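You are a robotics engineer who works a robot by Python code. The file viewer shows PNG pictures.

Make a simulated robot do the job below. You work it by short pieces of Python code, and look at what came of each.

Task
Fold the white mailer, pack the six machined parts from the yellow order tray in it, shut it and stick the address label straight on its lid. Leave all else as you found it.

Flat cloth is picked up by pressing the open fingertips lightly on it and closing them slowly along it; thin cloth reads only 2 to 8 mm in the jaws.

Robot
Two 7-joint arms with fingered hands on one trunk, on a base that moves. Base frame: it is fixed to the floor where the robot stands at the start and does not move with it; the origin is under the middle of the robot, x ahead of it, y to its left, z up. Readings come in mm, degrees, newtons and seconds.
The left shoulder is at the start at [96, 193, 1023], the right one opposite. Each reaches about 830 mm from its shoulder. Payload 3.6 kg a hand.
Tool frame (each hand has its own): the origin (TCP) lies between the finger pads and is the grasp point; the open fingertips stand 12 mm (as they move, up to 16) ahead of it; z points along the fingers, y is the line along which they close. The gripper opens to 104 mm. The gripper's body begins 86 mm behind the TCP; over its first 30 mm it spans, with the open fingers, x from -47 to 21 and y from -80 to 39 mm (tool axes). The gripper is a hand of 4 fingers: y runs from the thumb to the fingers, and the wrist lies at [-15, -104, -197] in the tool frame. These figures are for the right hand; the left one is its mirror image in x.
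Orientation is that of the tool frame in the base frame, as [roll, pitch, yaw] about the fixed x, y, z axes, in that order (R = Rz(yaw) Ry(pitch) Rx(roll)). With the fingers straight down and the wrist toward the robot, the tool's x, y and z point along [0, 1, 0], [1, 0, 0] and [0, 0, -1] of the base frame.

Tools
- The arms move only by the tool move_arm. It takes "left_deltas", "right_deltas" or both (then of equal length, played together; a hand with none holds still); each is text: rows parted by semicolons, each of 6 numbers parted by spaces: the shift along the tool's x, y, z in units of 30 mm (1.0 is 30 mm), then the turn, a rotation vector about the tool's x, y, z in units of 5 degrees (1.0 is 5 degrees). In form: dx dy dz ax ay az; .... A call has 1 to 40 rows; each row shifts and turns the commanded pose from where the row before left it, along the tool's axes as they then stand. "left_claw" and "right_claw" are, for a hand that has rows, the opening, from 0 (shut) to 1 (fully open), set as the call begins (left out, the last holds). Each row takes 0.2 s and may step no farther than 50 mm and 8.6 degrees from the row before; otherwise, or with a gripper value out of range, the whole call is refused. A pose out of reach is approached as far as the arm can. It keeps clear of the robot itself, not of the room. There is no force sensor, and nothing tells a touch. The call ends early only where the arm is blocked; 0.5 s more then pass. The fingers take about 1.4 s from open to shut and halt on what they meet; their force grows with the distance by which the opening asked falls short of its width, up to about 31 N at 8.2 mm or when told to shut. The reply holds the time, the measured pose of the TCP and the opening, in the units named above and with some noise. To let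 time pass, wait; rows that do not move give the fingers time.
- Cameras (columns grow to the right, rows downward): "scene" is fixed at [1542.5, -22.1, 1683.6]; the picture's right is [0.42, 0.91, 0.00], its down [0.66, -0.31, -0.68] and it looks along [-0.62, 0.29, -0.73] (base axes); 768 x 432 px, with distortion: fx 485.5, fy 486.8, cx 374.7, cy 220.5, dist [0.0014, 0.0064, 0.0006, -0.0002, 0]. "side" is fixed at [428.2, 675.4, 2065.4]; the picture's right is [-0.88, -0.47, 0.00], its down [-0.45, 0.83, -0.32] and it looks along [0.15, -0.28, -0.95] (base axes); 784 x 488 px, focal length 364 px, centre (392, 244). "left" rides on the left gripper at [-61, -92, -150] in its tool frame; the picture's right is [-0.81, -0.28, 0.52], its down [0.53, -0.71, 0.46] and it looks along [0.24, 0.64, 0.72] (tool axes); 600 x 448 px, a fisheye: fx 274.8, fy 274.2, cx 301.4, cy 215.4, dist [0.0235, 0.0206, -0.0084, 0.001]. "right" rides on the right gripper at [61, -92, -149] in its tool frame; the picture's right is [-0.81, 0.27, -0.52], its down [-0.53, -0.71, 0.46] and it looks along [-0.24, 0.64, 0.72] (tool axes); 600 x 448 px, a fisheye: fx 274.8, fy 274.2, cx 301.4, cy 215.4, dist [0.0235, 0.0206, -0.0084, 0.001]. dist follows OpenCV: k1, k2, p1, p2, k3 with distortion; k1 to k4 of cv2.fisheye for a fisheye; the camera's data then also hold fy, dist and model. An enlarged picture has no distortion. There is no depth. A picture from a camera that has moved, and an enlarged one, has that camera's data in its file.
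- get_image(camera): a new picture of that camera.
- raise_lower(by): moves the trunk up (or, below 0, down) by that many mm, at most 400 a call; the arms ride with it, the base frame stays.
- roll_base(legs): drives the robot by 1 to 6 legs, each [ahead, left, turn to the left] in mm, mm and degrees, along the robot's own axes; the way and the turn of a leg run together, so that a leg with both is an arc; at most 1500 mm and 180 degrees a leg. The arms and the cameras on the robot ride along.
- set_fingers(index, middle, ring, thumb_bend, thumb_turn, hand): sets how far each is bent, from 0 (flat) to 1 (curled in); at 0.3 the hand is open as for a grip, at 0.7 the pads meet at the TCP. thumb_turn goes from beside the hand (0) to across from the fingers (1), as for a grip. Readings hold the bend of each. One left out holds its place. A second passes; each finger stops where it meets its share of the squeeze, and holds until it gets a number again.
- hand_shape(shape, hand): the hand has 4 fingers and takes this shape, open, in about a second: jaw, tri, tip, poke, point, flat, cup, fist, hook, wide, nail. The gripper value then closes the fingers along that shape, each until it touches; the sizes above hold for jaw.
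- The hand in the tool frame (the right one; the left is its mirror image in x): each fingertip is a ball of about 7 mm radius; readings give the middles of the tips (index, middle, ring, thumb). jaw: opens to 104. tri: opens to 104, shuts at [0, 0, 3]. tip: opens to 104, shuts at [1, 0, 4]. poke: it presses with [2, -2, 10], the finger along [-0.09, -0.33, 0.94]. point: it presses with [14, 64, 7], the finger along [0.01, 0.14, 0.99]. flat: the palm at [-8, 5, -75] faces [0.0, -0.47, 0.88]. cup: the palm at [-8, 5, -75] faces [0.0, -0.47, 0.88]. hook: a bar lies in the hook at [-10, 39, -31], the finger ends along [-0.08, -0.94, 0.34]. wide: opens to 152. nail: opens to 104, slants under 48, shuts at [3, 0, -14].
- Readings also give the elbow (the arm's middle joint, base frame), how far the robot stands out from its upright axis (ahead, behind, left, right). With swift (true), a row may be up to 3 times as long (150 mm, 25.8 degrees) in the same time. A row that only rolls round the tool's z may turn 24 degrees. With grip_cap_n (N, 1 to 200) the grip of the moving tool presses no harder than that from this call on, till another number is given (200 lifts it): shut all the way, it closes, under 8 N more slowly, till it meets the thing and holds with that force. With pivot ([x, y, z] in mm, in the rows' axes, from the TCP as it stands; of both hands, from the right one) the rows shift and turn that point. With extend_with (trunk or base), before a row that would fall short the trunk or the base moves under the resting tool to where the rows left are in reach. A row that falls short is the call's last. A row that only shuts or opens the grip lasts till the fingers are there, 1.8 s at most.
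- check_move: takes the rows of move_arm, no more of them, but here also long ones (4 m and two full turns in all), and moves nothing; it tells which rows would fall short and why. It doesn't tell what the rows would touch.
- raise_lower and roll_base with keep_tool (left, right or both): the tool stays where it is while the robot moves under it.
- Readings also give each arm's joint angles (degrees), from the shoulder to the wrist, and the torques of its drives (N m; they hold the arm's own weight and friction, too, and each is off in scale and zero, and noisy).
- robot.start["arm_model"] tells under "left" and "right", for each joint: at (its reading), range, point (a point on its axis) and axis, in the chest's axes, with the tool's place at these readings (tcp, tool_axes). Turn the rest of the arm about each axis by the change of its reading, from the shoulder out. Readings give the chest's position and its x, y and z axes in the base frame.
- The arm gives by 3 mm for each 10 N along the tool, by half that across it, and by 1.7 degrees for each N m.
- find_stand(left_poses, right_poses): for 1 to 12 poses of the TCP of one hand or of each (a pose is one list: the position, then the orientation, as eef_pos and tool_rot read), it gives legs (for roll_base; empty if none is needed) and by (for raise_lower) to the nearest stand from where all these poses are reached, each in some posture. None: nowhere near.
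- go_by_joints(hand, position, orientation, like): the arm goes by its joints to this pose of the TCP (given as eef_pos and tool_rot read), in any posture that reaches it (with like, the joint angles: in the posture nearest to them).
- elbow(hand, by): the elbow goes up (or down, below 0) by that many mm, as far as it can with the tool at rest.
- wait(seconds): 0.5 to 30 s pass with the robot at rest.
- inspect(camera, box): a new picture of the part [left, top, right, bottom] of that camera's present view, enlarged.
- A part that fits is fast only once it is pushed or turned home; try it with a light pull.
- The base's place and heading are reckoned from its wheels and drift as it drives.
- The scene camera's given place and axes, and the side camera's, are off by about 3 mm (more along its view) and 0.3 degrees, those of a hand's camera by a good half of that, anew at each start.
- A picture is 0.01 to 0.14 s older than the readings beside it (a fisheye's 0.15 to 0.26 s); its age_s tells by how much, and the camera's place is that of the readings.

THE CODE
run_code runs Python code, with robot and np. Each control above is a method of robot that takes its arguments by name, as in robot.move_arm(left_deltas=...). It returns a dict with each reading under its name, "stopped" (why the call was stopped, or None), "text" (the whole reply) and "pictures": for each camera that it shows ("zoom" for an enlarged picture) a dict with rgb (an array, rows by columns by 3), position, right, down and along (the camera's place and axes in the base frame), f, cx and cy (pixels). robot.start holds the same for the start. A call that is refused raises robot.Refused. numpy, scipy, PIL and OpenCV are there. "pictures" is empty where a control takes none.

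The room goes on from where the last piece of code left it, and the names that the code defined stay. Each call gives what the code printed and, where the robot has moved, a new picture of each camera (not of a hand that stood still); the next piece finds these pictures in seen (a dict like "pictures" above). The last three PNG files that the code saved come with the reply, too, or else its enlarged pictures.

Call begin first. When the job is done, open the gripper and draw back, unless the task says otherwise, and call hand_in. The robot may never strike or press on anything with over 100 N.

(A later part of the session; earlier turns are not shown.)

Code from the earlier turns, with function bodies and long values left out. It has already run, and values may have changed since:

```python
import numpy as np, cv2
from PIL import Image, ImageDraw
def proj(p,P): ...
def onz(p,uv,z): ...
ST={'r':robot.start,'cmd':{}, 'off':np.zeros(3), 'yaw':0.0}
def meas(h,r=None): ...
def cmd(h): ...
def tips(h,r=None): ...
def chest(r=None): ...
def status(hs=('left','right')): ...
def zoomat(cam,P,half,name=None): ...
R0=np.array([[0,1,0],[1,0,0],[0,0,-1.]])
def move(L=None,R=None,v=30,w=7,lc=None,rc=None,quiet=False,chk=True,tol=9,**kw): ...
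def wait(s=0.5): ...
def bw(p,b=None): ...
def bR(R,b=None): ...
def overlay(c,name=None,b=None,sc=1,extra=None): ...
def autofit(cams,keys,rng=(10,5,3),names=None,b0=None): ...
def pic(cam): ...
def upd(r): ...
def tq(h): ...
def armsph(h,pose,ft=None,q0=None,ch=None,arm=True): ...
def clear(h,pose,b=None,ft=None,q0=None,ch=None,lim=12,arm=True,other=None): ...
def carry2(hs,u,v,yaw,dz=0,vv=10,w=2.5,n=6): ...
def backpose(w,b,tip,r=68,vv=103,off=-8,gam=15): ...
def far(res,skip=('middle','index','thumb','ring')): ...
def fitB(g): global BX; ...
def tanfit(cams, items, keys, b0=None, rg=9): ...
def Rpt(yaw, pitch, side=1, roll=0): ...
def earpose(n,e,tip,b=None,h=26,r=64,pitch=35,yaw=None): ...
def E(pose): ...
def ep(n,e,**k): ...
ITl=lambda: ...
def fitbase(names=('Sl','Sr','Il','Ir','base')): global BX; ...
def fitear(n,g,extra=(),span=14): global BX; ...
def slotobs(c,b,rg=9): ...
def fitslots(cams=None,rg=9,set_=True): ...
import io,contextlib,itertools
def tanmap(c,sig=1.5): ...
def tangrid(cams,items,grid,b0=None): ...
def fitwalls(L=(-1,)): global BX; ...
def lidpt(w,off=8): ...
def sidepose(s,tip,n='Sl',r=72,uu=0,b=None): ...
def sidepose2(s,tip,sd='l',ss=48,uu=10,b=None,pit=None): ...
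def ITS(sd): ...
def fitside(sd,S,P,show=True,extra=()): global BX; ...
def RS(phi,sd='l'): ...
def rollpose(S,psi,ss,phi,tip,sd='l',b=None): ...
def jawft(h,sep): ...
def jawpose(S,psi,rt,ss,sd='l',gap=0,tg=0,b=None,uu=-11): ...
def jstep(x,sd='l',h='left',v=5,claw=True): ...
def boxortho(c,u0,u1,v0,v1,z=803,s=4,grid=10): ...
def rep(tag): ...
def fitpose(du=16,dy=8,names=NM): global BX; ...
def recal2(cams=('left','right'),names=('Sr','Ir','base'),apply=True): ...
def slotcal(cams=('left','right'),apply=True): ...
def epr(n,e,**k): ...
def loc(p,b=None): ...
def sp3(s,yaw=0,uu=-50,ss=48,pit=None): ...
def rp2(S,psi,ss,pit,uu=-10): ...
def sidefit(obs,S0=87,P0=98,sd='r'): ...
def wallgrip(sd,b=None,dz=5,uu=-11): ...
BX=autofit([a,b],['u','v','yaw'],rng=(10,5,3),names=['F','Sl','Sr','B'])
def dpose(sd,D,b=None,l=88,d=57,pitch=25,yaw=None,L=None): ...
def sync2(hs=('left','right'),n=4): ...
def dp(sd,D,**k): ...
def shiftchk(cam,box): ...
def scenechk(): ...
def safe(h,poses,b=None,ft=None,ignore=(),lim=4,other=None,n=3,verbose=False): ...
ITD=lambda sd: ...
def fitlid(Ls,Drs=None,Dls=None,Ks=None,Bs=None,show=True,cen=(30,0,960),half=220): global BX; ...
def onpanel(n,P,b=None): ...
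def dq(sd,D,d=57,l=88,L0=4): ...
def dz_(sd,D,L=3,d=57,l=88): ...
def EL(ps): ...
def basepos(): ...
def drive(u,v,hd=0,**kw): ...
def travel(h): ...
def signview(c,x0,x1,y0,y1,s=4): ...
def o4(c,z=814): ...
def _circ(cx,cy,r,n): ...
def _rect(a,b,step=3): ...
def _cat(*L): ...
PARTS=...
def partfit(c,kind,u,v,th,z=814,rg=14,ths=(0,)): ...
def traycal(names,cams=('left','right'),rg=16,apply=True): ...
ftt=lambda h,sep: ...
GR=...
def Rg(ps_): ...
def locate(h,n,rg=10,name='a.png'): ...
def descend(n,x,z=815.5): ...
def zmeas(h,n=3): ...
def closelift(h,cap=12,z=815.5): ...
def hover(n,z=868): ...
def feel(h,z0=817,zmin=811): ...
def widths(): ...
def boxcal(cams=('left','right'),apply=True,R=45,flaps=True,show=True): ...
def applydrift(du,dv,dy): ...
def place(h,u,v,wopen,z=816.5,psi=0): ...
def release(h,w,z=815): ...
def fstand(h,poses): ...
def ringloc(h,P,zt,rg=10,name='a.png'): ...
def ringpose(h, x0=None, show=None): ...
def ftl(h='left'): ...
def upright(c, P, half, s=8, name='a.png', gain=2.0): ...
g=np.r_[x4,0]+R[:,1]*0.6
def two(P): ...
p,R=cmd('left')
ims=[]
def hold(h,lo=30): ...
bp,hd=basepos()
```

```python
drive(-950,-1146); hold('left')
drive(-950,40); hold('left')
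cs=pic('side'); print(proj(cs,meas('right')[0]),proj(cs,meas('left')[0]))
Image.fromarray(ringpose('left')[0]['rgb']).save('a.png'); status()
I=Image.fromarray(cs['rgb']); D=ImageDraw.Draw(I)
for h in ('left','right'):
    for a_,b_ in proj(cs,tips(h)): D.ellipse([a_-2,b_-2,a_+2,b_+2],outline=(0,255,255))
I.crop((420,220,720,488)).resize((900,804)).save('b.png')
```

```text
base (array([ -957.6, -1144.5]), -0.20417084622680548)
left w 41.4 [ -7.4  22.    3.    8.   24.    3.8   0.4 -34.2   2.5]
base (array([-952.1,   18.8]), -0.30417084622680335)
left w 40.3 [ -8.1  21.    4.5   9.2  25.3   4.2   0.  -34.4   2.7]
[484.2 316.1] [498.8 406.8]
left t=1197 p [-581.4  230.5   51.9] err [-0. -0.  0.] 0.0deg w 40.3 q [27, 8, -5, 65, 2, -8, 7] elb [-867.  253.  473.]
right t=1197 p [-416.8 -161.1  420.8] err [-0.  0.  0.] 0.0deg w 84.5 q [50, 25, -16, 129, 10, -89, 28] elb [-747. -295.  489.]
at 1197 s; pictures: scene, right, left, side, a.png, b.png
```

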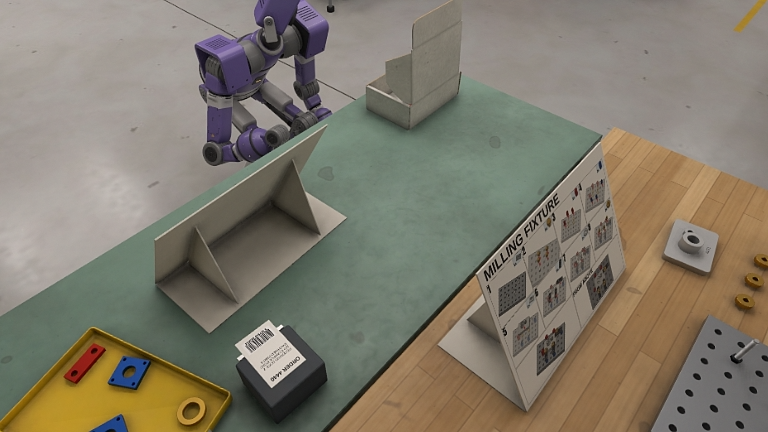

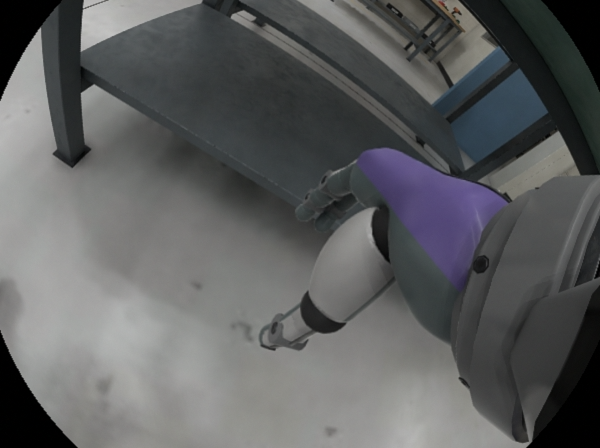

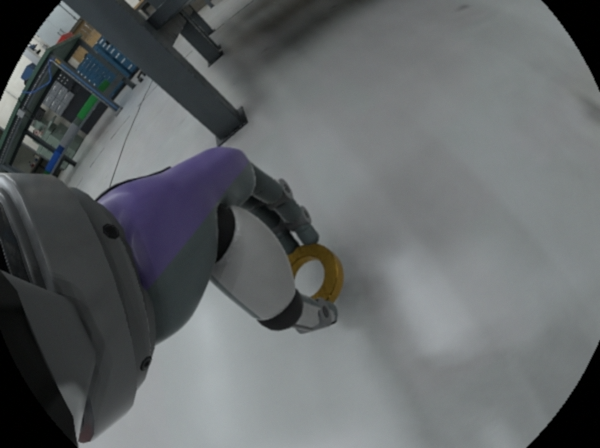

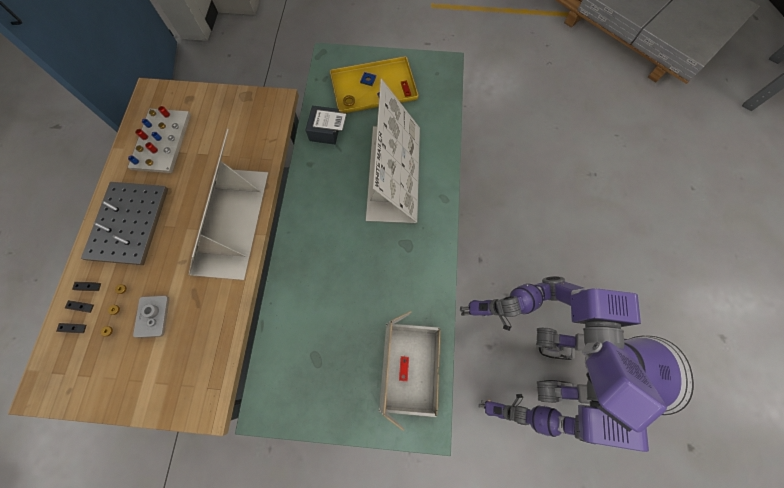

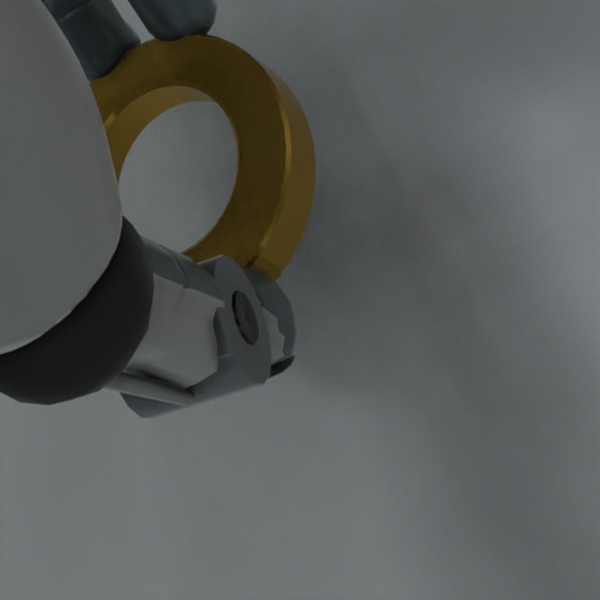

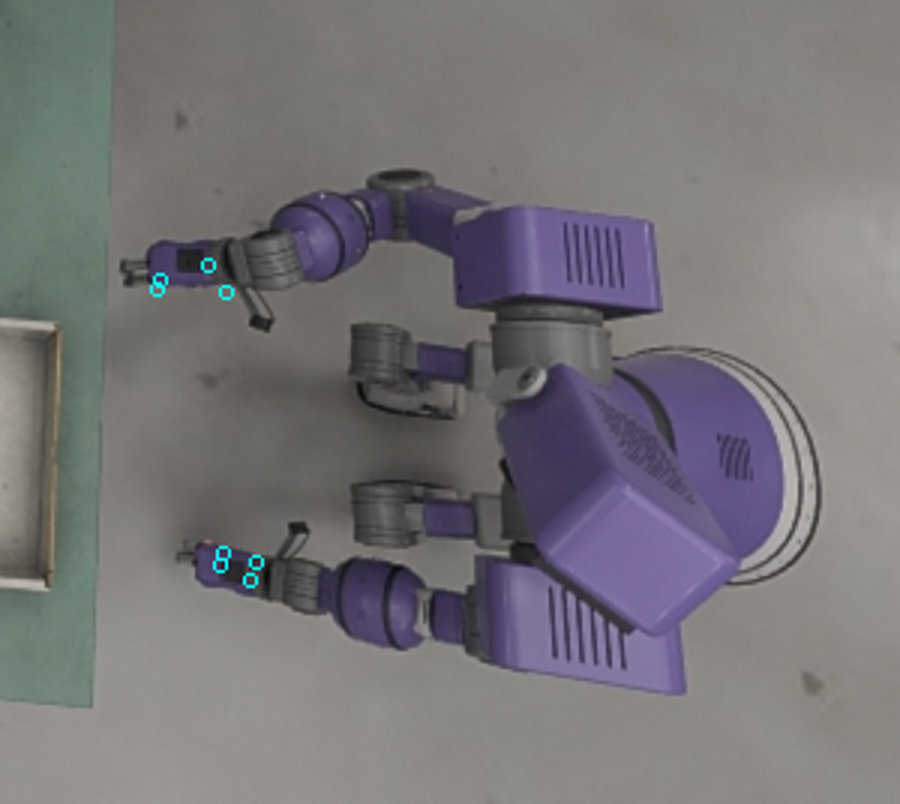

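```python
T_=tips('right')
d1=onz(cs,(420+126/3,220+279/3),T_[0,2])-T_[0]; d2=onz(cs,(420+126/3,220+266/3),T_[1,2])-T_[1]; print(d1,d2)
ST['off']=ST['off']+np.r_[((d1+d2)/2)[:2],0]; print(basepos())
bp,hd=basepos()
move(L=[(np.r_[bp,0]+[470,200,250],Rg(hd)),(np.r_[bp,0]+[510,180,490],Rg(hd))],R=[None,(np.r_[bp,0]+[510,-170,490],Rg(hd))],v=22); hold('left')
for by in (225,212):
    upd(robot.raise_lower(by=by)); hold('left')
sync2(n=1); status(); print(chest()[0],ST['r']['stands out'])
Image.fromarray(ringpose('left')[0]['rgb']).save('a.png')
```

```text
[ 48.5 -12.9  -0. ] [ 50.  -15.4   0. ]
(array([-902.8,    4.6]), -0.30417084622680335)
left t=1202 p [-393.7  186.1  488. ] err [-0.8  1.4 -2. ] 0.2deg w 39.8 q [53, 16, -6, 141, 10, -107, 17] elb [-682.  280.  476.]
right t=1202 p [-391.2 -164.9  488.5] err [ 1.7  0.4 -1.5] 0.2deg w 84.5 q [56, 25, -14, 140, 14, -105, 29] elb [-669. -311.  497.]
left w 39.8 [ -8.1  21.    4.5   9.2  25.3   4.2   1.  -34.5   2.7]
left w 40.0 [ -8.1  21.    4.5   9.2  25.3   4.2   1.  -34.5   2.7]
left w 40.1 [ -8.1  21.    4.5   9.2  25.3   4.2  -0.2 -33.9   3.3]
left t=1209 p [-394.3  184.9  925.8] err [0. 0. 0.] 0.0deg w 40.1 q [46, 15, -10, 120, 11, -101, 16] elb [-706.  276.  934.]
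right t=1209 p [-391.9 -164.1  926.3] err [0. 0. 0.] 0.0deg w 84.5 q [48, 18, -14, 119, 14, -100, 20] elb [-702. -273.  939.]
[-858.     8.8 1214. ] [585.0, 260.0, 330.0, 345.0]
at 1209 s; pictures: scene, right, left, side, a.png
```

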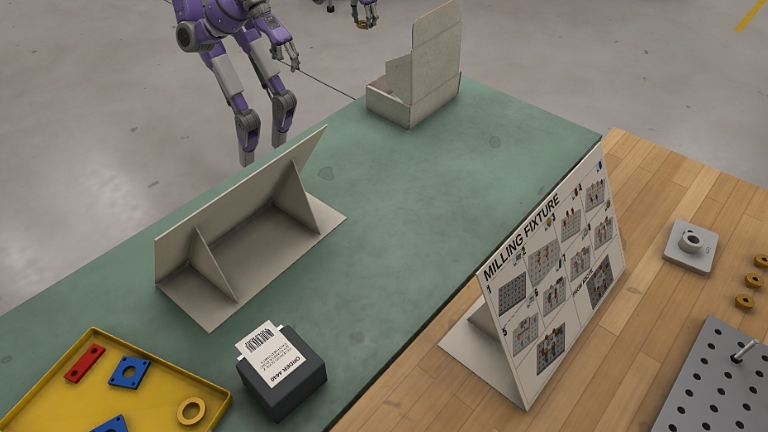

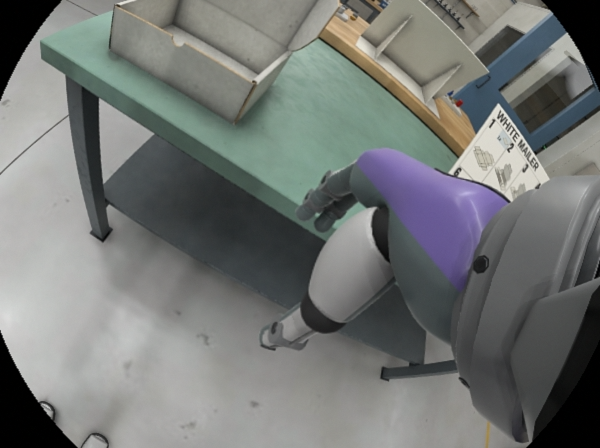

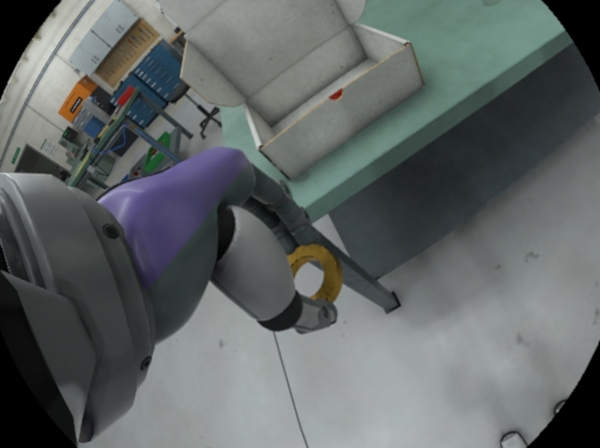

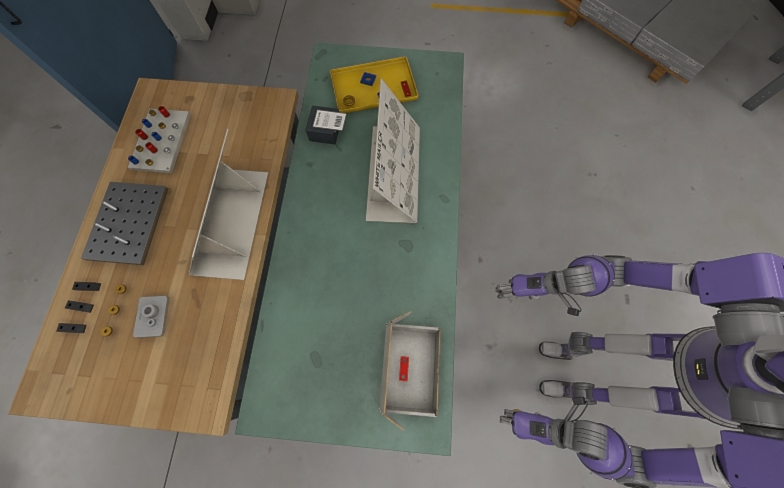

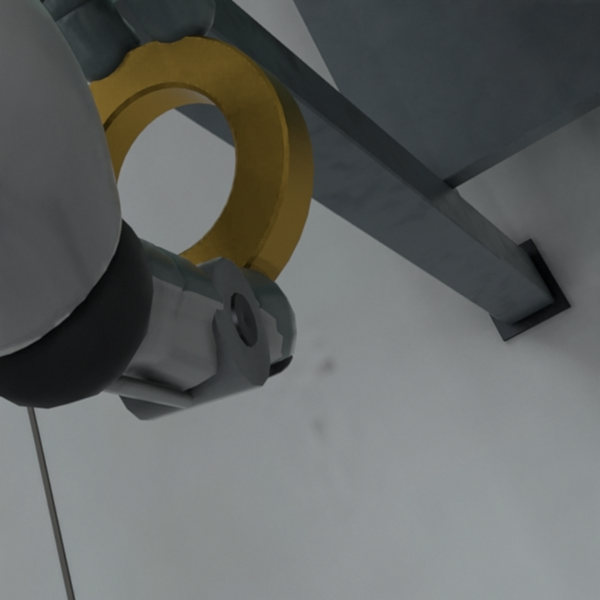

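```python
drive(-665,-10); hold('left')
f=boxcal(apply=False,R=28)
```

```text
base (array([-662.1,   -9.3]), -0.10417084622680406)
left w 40.4 [ -8.1  21.    4.5   9.2  25.3   4.2  -0.2 -33.6   3. ]
drift [ 0.5 -2.5  1.7] score 11.1
at 1212 s; pictures: scene, right, left, side, a.png, b.png
```

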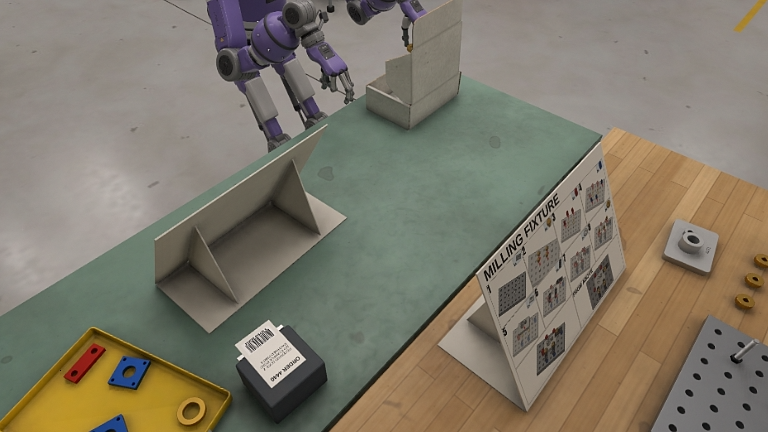

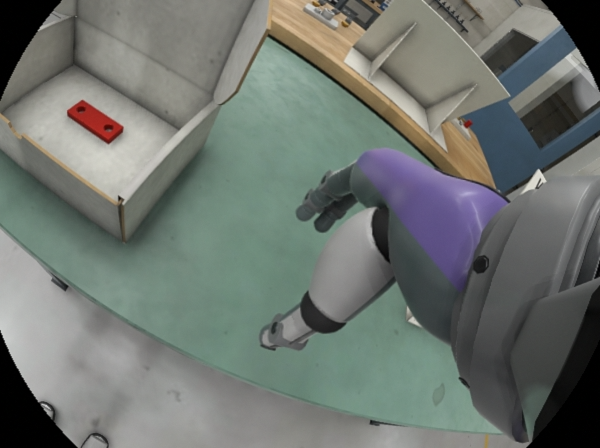

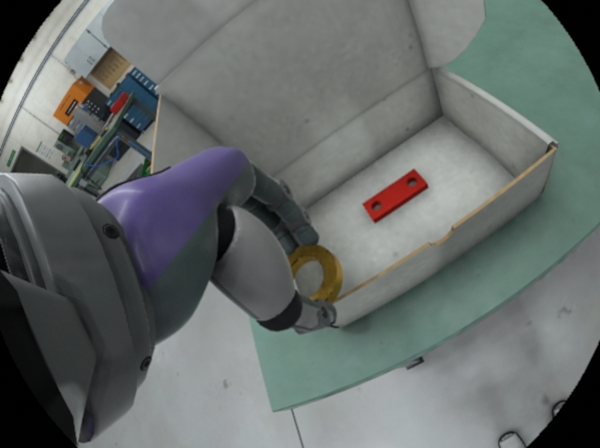

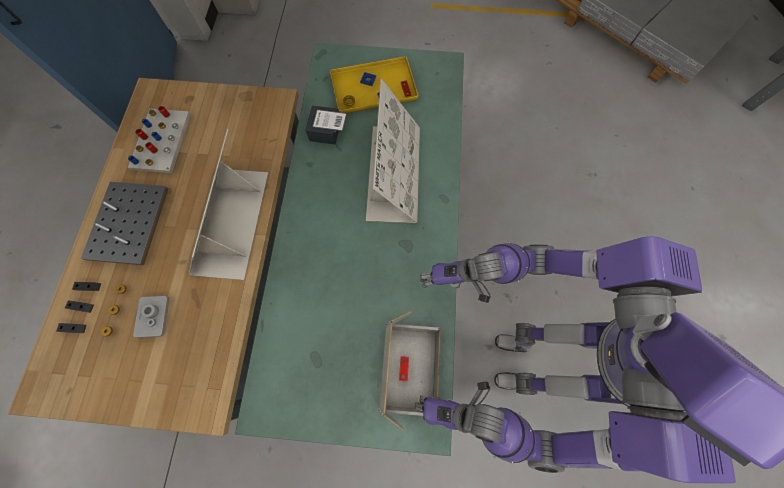

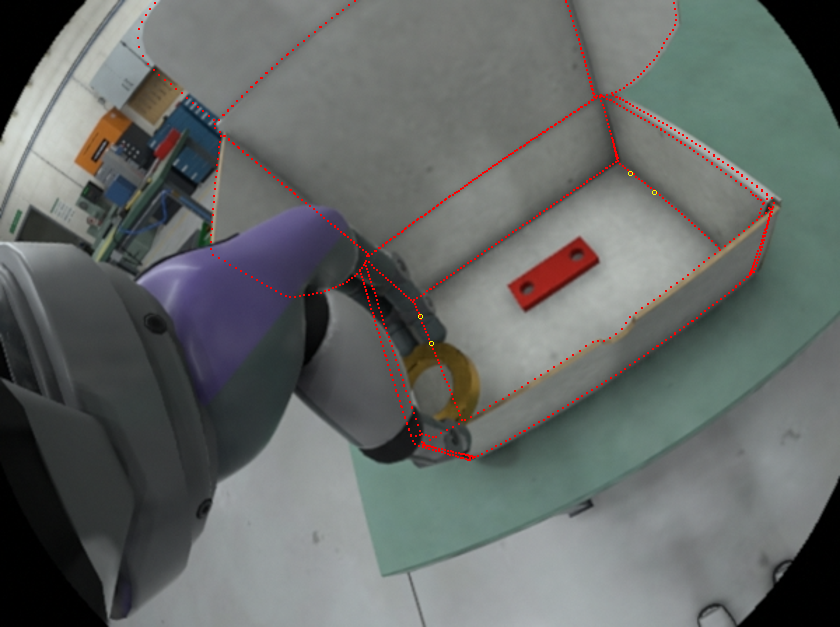

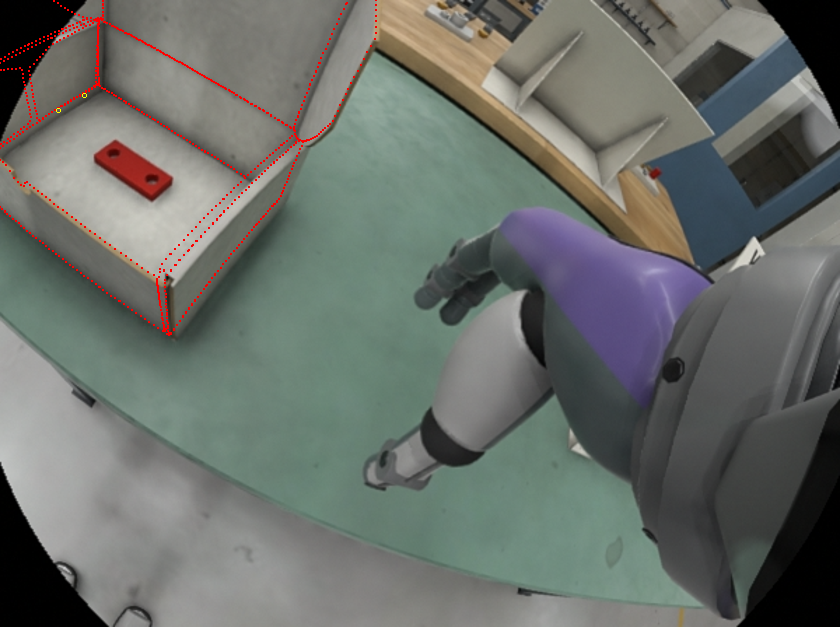

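```python
applydrift(0,-6,1.6)
place('left',15,66,49,z=817); hold('left')
p,R=cmd('left'); p=np.array([p[0],p[1],815.5])
move(L=[(p,R)],v=2,quiet=True); move(L=[(p,R)]*4,lc=56/104,grip_cap_n=200,quiet=True); wait(0.6)
move(L=[(p+[0,0,22],R)],v=7,quiet=True); move(L=[(bw([-15,60,850]),R)],v=12,lc=0.0,quiet=True); wait(0.6)
xr=ringloc('left',bw([10,66,0]),813,rg=10); print(loc(np.r_[xr,0]))
```

```text
40.4
left t=1218 p [-65.1 157.4 818.9] err [-0.1 -0.6  1.9] 0.2deg w 40.4 q [51, 12, -18, 88, 7, -75, 19] elb [-434.  260.  940.]
held 40.4
left w 40.4 [ -8.1  21.    4.5   9.2  25.3   4.2  -0.2 -33.6   3. ]
ring at [-69. 161.] d [1. 3.] score 1.6
[11. 69.  0.]
at 1224 s; pictures: scene, left, side, a.png
```

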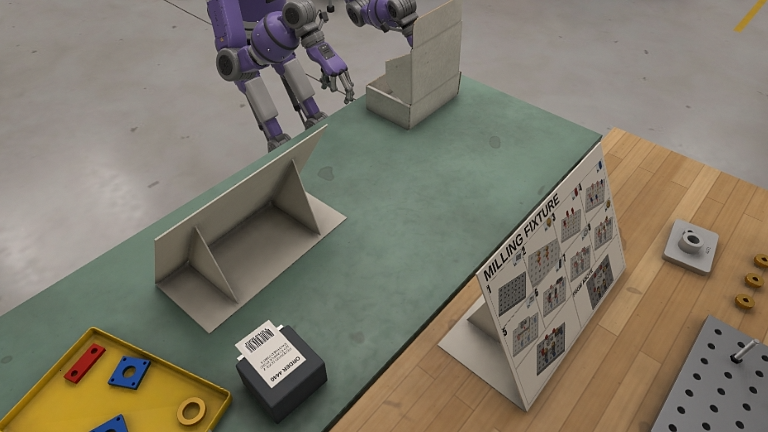

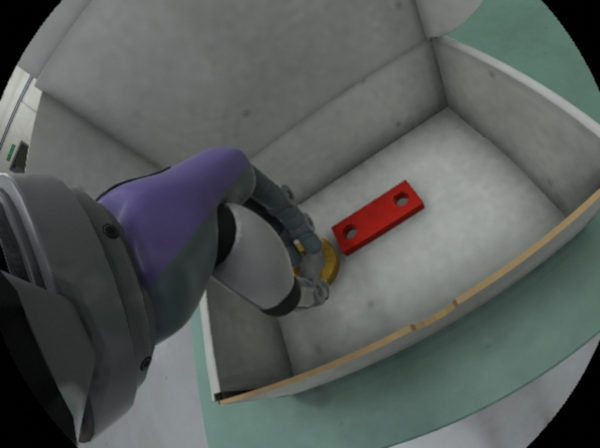

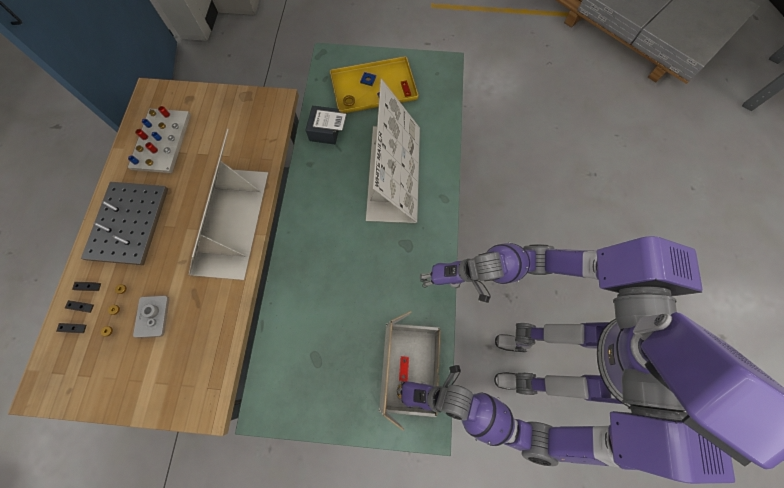

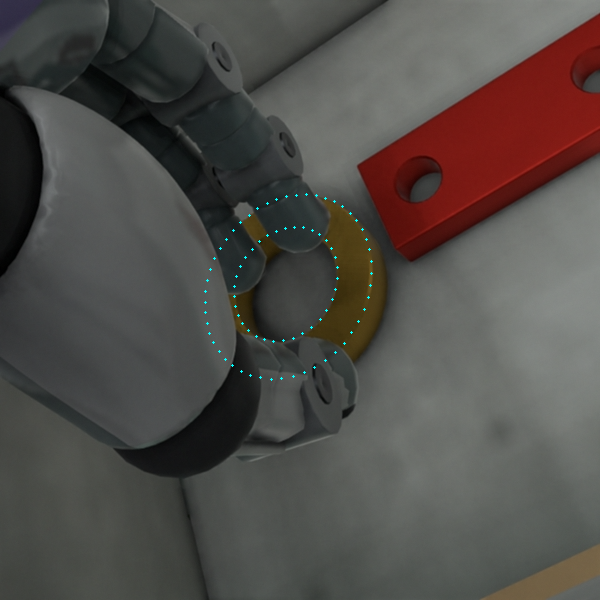

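```python
def pushback(h,v,u0=-37,u1=9):
    H=h[0].upper(); R=bR(R0); wait(0.5); print(ftl(h),clear(h,(bw([u0,v,817]),R),lim=12)[0],clear(h,(bw([u1,v,817]),R),lim=12)[0])
    safe(h,[(bw([u0,v,840]),R),(bw([u0,v,817]),R)],lim=2,ignore=('base','table'))
    move(**{H:[(bw([u0,v,840]),R),(bw([u0,v,816]),R)]},v=7,quiet=True)
    move(**{H:[(bw([u1,v,816]),R)]},v=4); move(**{H:[(bw([u1-12,v,818]),R),(bw([-15,v*0.8,880]),R),(bw([-25,v*0.8,935]),R),(bw([-80,v*0.8,935]),R)]},v=14,quiet=True)
pushback('left',66)
zoomat('side',bw([0,0,810]),150,'a.png');
```

```text
[-8.1  4.5  2.3  9.4  3.4  2.7 -0.3 -5.7  1.3] {'indextip-base': 5, 'middletip-base': 4, 'thumbtip-base': 6, 'thumb-F': 11, 'indextip-table': 7, 'middletip-table': 6, 'thumbtip-table': 8} {'indextip-base': 5, 'middletip-base': 4, 'thumbtip-base': 6, 'indextip-table': 7, 'middletip-table': 6, 'thumbtip-table': 8}
left t=1230 p [-72.4 157.9 816.4] err [-1.4 -0.1  0.4] 0.2deg w 0.0 q [50, 12, -18, 90, 8, -76, 20] elb [-442.  259.  938.]
at 1233 s; pictures: scene, left, side, a.png
```

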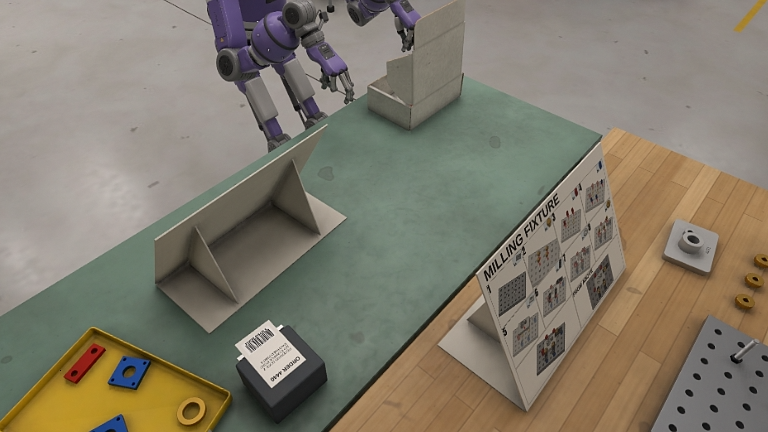

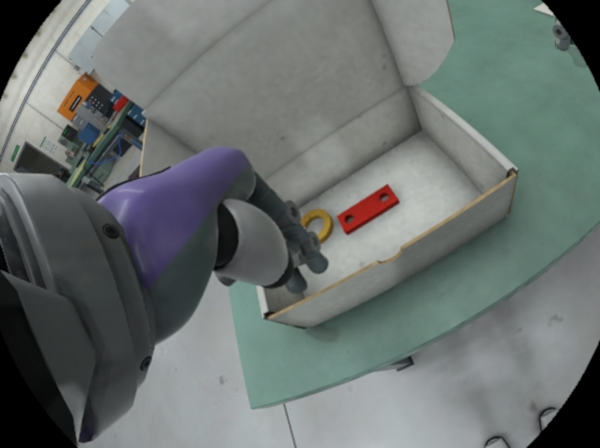

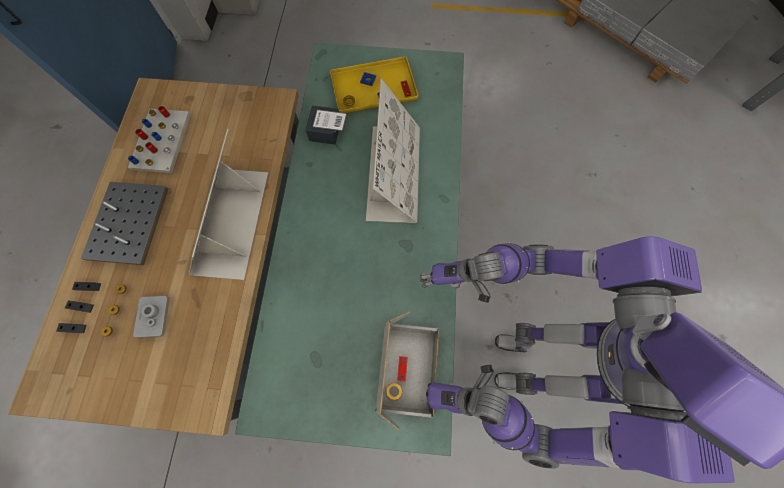

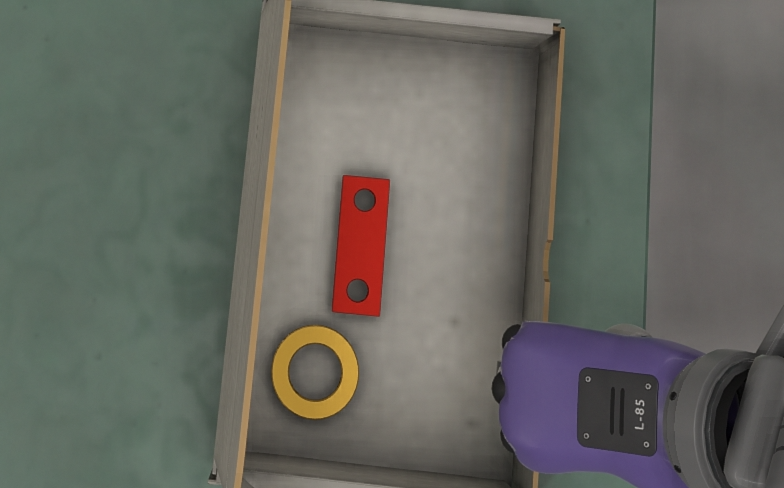

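```python
def boxfix(show=True):
    global BX
    a=zoomat('side',bw([0,0,860]),200); b=zoomat('scene',bw([0,0,900]),200)
    with contextlib.redirect_stdout(io.StringIO()):
        BX=autofit([a,b],['u','v','yaw'],rng=(10,5,3),names=['F','Sl','Sr','Tl','Tr','B','L'])
    print({k:round(BX[k],1) for k in ('u','v','yaw')})
    if show: overlay(a,'a.png'); overlay(b,'b.png')
bp,hd=basepos()
move(L=[(np.r_[bp,0]+[470,170,935],Rg(0))],R=[(np.r_[bp,0]+[470,-170,935],Rg(0))],v=20,lc=0.7,quiet=True)
drive(-680,-500)
boxfix()
drive(-640,-1170)
traycal(['barA','plateA','plateB','ringB'],rg=34,apply=False)
```

```text
base (array([-675.6, -496.3]), -0.0041708462268048585)
{'u': -72.6, 'v': 88.2, 'yaw': -0.8}
base (array([ -639.9, -1166.1]), 0.8958291537731937)
left barA [16.5  3.5] 2.6; left plateA [17.  4.] 3.0; left plateB [17.  5.] 2.7; left ringB [16.5  5. ] 2.9; right barA [18.   5.5] 3.0; right plateA [17.  6.] 3.2; right plateB [17.5  6.5] 3.2; right ringB [16.5  7. ] 3.1; 
median [17.   5.2]
at 1249 s; pictures: scene, right, left, side, a.png, b.png
```

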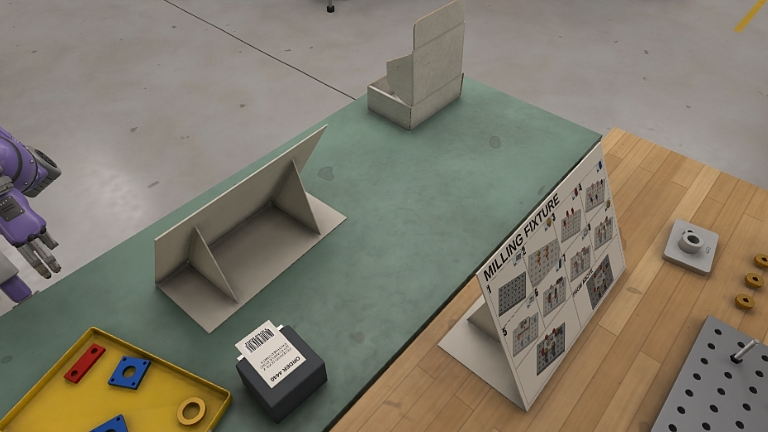

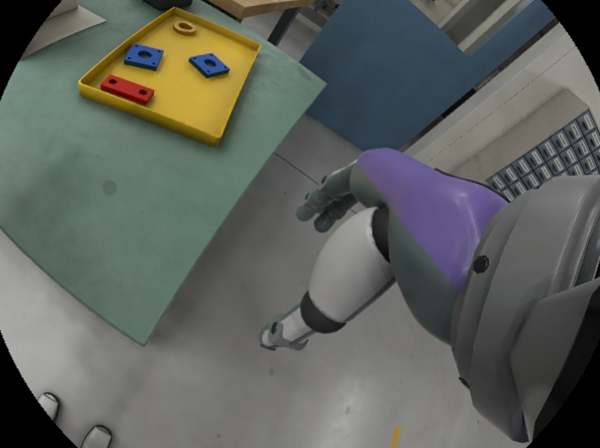

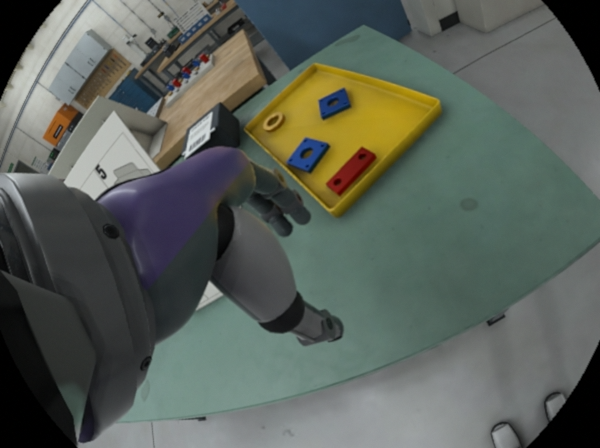

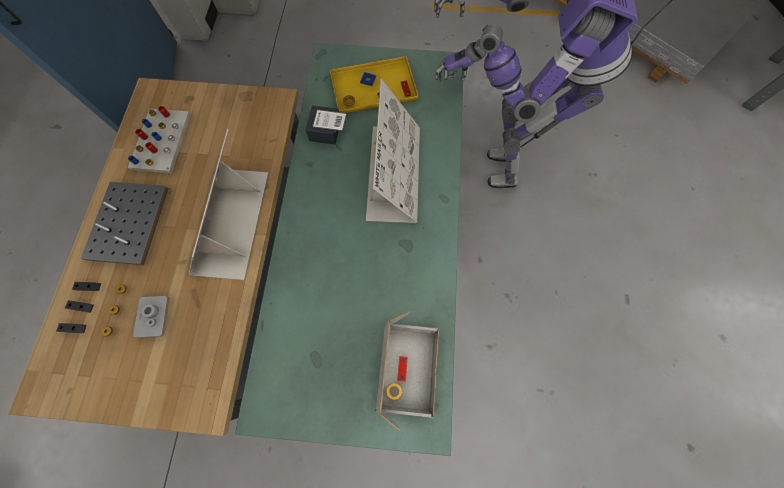

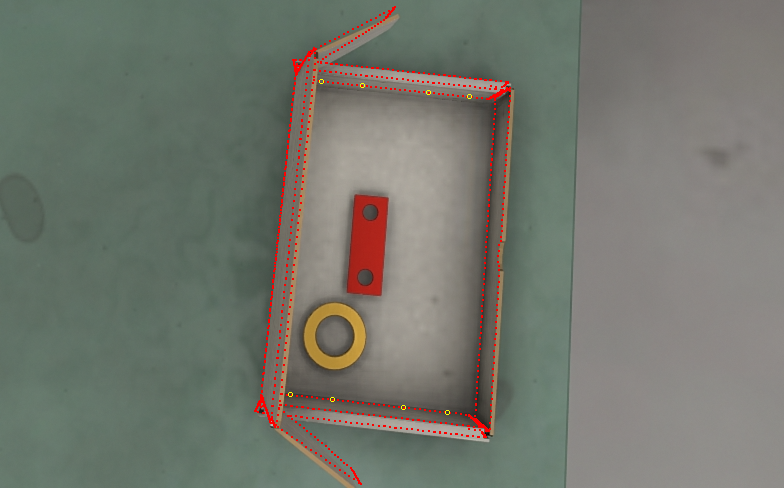

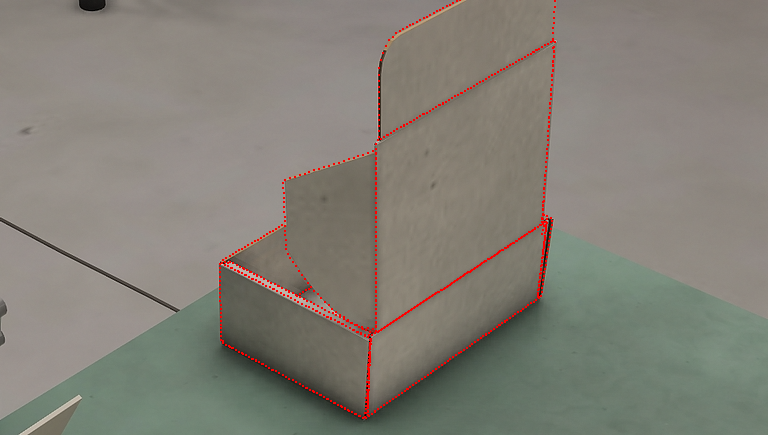

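```python
BX.update(v=90.5,Dr=58.,Dl=59.5)
ST['off']=ST['off']+[17,5.2,0]
move(L=(cmd('left')[0]+[20,0,-35],None),R=(cmd('right')[0]+[20,0,-35],None),v=15,quiet=True)
upd(robot.raise_lower(by=-90,keep_tool='both')); sync2(n=1)
drive(-495,-1165)
def offhover(n,z=868):
    h,ps_,w=GR[n]; k,u,v,th=PARTS[n]; R=Rg(ps_); o='left' if h=='right' else 'right'; sg=1 if h=='left' else -1
    P=np.array([u,v,0])+R@[sg*30,22,0]
    move(**{h[0].upper():safe(h,[(P+[0,0,900],R),(P+[0,0,z],R)],lim=10,other=armsph(o,meas(o))),h[0]+'c':(w+13)/104},v=22,grip_cap_n=200)
    return locate(h,n)
print(clear('left',(np.array([-60,-905,905.]),Rg(0)),lim=60)[0])
move(L=safe('left',[(np.array([-55,-915,905.]),Rg(0))],lim=15),v=20)
xP=offhover('plateA')
```

```text
base (array([ -494.8, -1170.7]), -0.0041708462268048585)
{'palm-SIGN': 47, 'index-SIGN': 51, 'indextip-SIGN': 51, 'middle-SIGN': 31, 'middletip-SIGN': 32, 'ring-SIGN': 35}
left t=1256 p [ -55.4 -914.3  907. ] err [-0.4  0.7  2. ] 0.3deg w 73.1 q [50, 49, -4, 139, 45, -102, 38] elb [-324. -739.  928.]
right t=1260 p [  131.4 -1000.1   867.3] err [ 1.  -1.4 -0.7] 0.3deg w 67.3 q [105, -6, -71, 59, 46, -66, 32] elb [ -116. -1303.  1036.]
plateA seen at [  97.  -983.1   30.4] d [1.  1.5] score 3.7
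at 1260 s; pictures: scene, right, left, side, a.png
```

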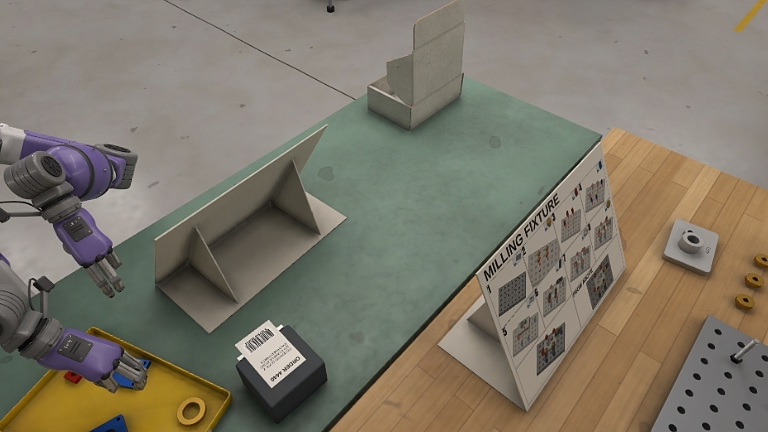

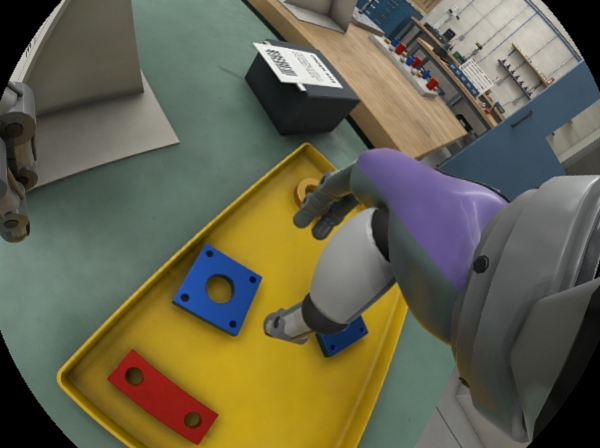

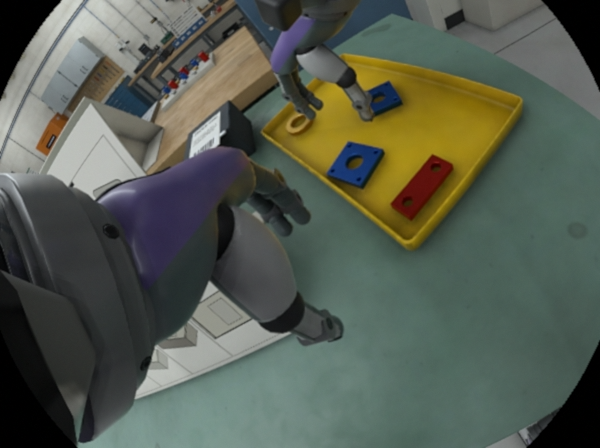

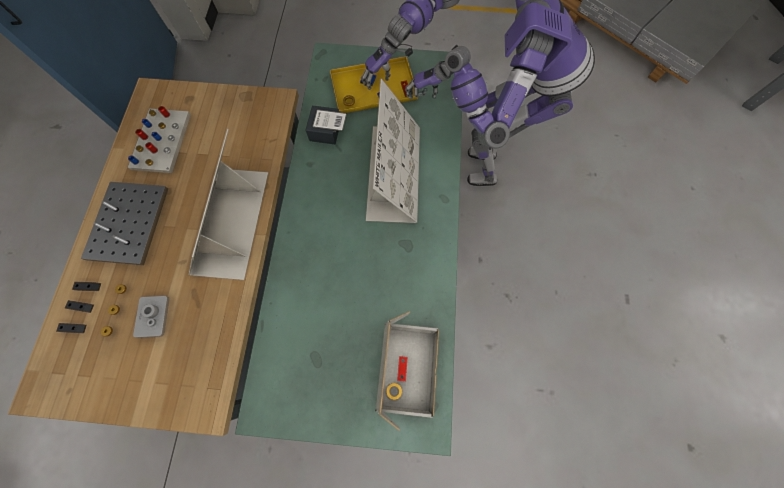

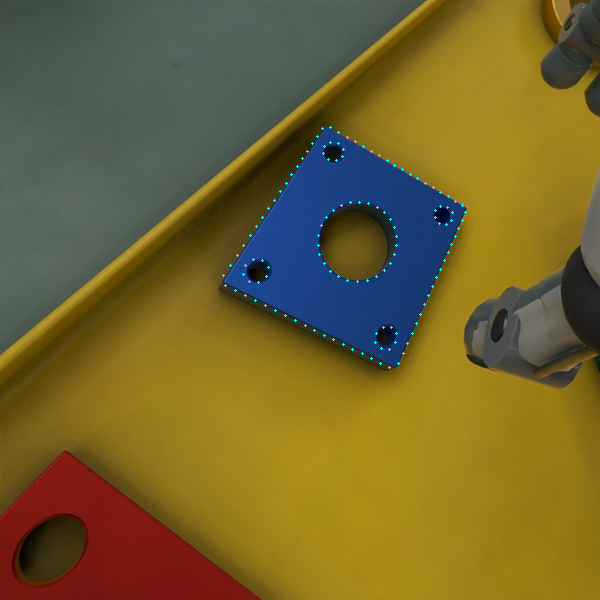

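```python
def pick(n,x,cap=8,zc=813.2):
    h,ps_,w=GR[n]; k=PARTS[n][0]; R=Rg(ps_ if k=='ring' else ps_+x[2]-PARTS[n][3]); H=h[0].upper(); o='left' if h=='right' else 'right'
    g=np.array([x[0],x[1],0.])+R[:,1]*(0.6 if k=='ring' else 0)
    move(**{H:safe(h,[(g+[0,0,855],R),(g+[0,0,830],R)],lim=8,other=armsph(o,meas(o)))},v=10,quiet=True)
    move(**{H:[(g+[0,0,817],R)]},v=3,quiet=True); t0=tq(h); move(**{H:[(g+[0,0,zc],R)]},v=2,quiet=True); wait(0.6)
    print('down',meas(h)[0]-g,ftl(h),'dtq',tq(h)-t0)
    move(**{H:[(g+[0,0,zc],R)]*4,h[0]+'c':0.0},grip_cap_n=cap,quiet=True); wait(1.5); print('closed',ST['r'][h+'_grip_width'],ftl(h))
    move(**{H:[(g+[0,0,821],R)]},v=2,quiet=True); move(**{H:[(g+[0,0,838],R)]},v=5,quiet=True); wait(1); hold(h,w*0.6); ims=[ringpose(h)[0]['rgb']]
    p=g+[0,0,838]
    move(**{H:[(p+[0,0,30],R),(p,R)]*3+[(p+[-15,0,3],R),(p+[12,0,3],R)]*2+[(p+[0,-25,3],R),(p+[0,3,3],R)]*2+[(p,R)]},v=35,quiet=True); hold(h,w*0.6); ims.append(ringpose(h)[0]['rgb'])
    wait(10); hold(h,w*0.6); ims.append(ringpose(h)[0]['rgb'])
    Image.fromarray(np.hstack(ims)).resize((1350,450)).save('a.png')
pick('plateA',xP)
```

```text
down [  1.1   0.6 816. ] [  8.2  40.1   4.2  -8.6  42.    4.9  -0.5 -42.7   2.7] dtq [-2.3  0.6 -1.9  0.1  0.3 -0.2  0. ]
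closed 50.9 [  8.8  30.6   4.   -8.3  31.7   3.9   0.3 -36.2   2.8]
right w 50.8 [  8.8  30.6   4.   -8.3  31.7   3.9  -0.4 -34.8   2.5]
right w 50.6 [  8.8  30.6   4.   -8.3  31.7   3.9  -0.4 -34.8   2.5]
right w 50.5 [  8.8  30.6   4.   -9.5  30.1   3.8  -0.4 -34.8   2.5]
at 1284 s; pictures: scene, right, side, a.png
```

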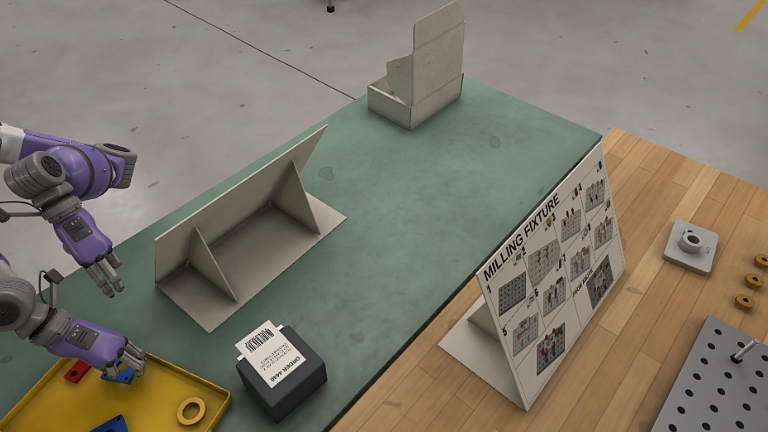

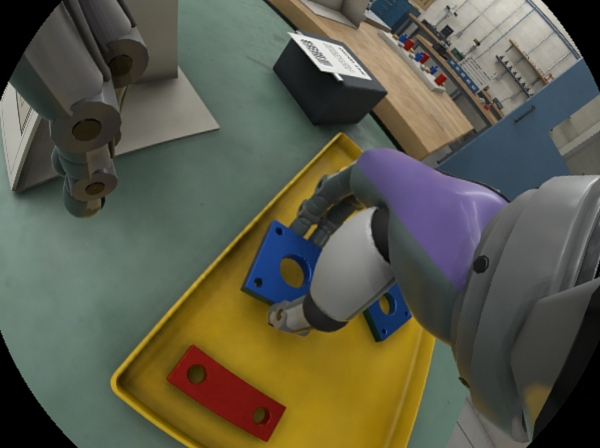

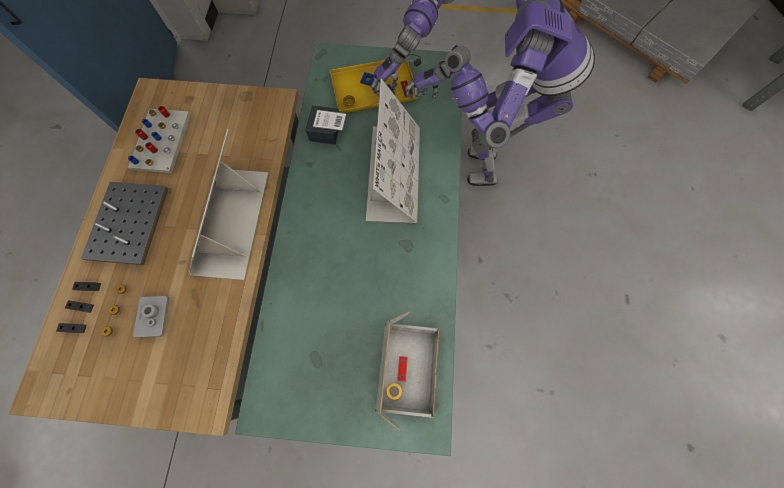

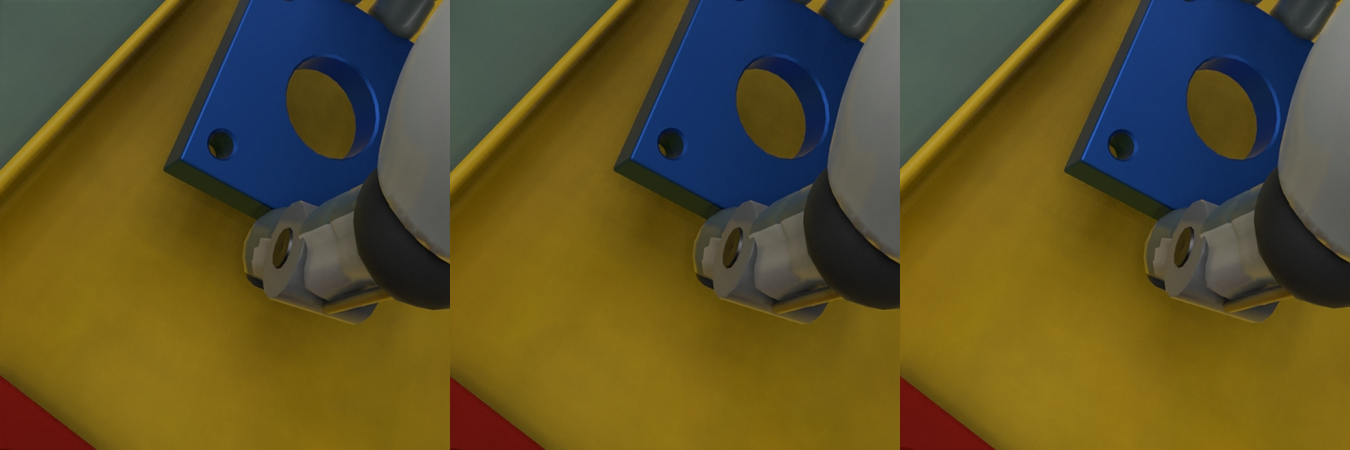

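```python
p,R=cmd('right'); oth=armsph('left',meas('left'))
move(R=safe('right',[(p+[0,-10,25],R),(np.array([-20,-1190,865.]),Rg(10))],lim=10,other=oth),v=15); hold('right')
move(L=safe('left',[(np.array([-30,-985,905.]),Rg(5))],lim=15,other=armsph('right',meas('right'))),v=20,quiet=True)
GR['ringB']=('left',25,49)
h='left'; R=Rg(25); P=np.array([246.6,-948,0])+R@[0,0,0]
print(clear('left',(P+[0,0,816],R),lim=50))
xR=offhover('ringB',z=885)
```

```text
right t=1288 p [  -20.9 -1190.3   864.9] err [-0.9 -0.3 -0.1] 0.3deg w 50.5 q [110, 34, -88, 126, 43, -86, 82] elb [ -145. -1511.  1061.]
right w 50.5 [  8.8  30.6   4.   -9.5  30.1   3.8  -0.4 -34.8   2.5]
({'index-table': 19, 'indextip-table': 4, 'middle-table': 18, 'middletip-table': 4, 'ring-table': 43, 'thumb-table': 24, 'thumbtip-table': 5, 'fore-SIGN': 39}, array([ 95.3,  17. , -45.6,  49.3,  21. , -70.8,  47.1]), 0.03609720323569048)
left t=1293 p [ 252.8 -911.5  885.7] err [-1.   0.   0.7] 0.2deg w 61.6 q [100, 20, -40, 50, 23, -77, 40] elb [-128. -888. 1028.]
ringB seen at [ 251.6 -949.5    0. ] d [ 5.  -1.5] score 2.6
at 1293 s; pictures: scene, right, left, side, a.png
```

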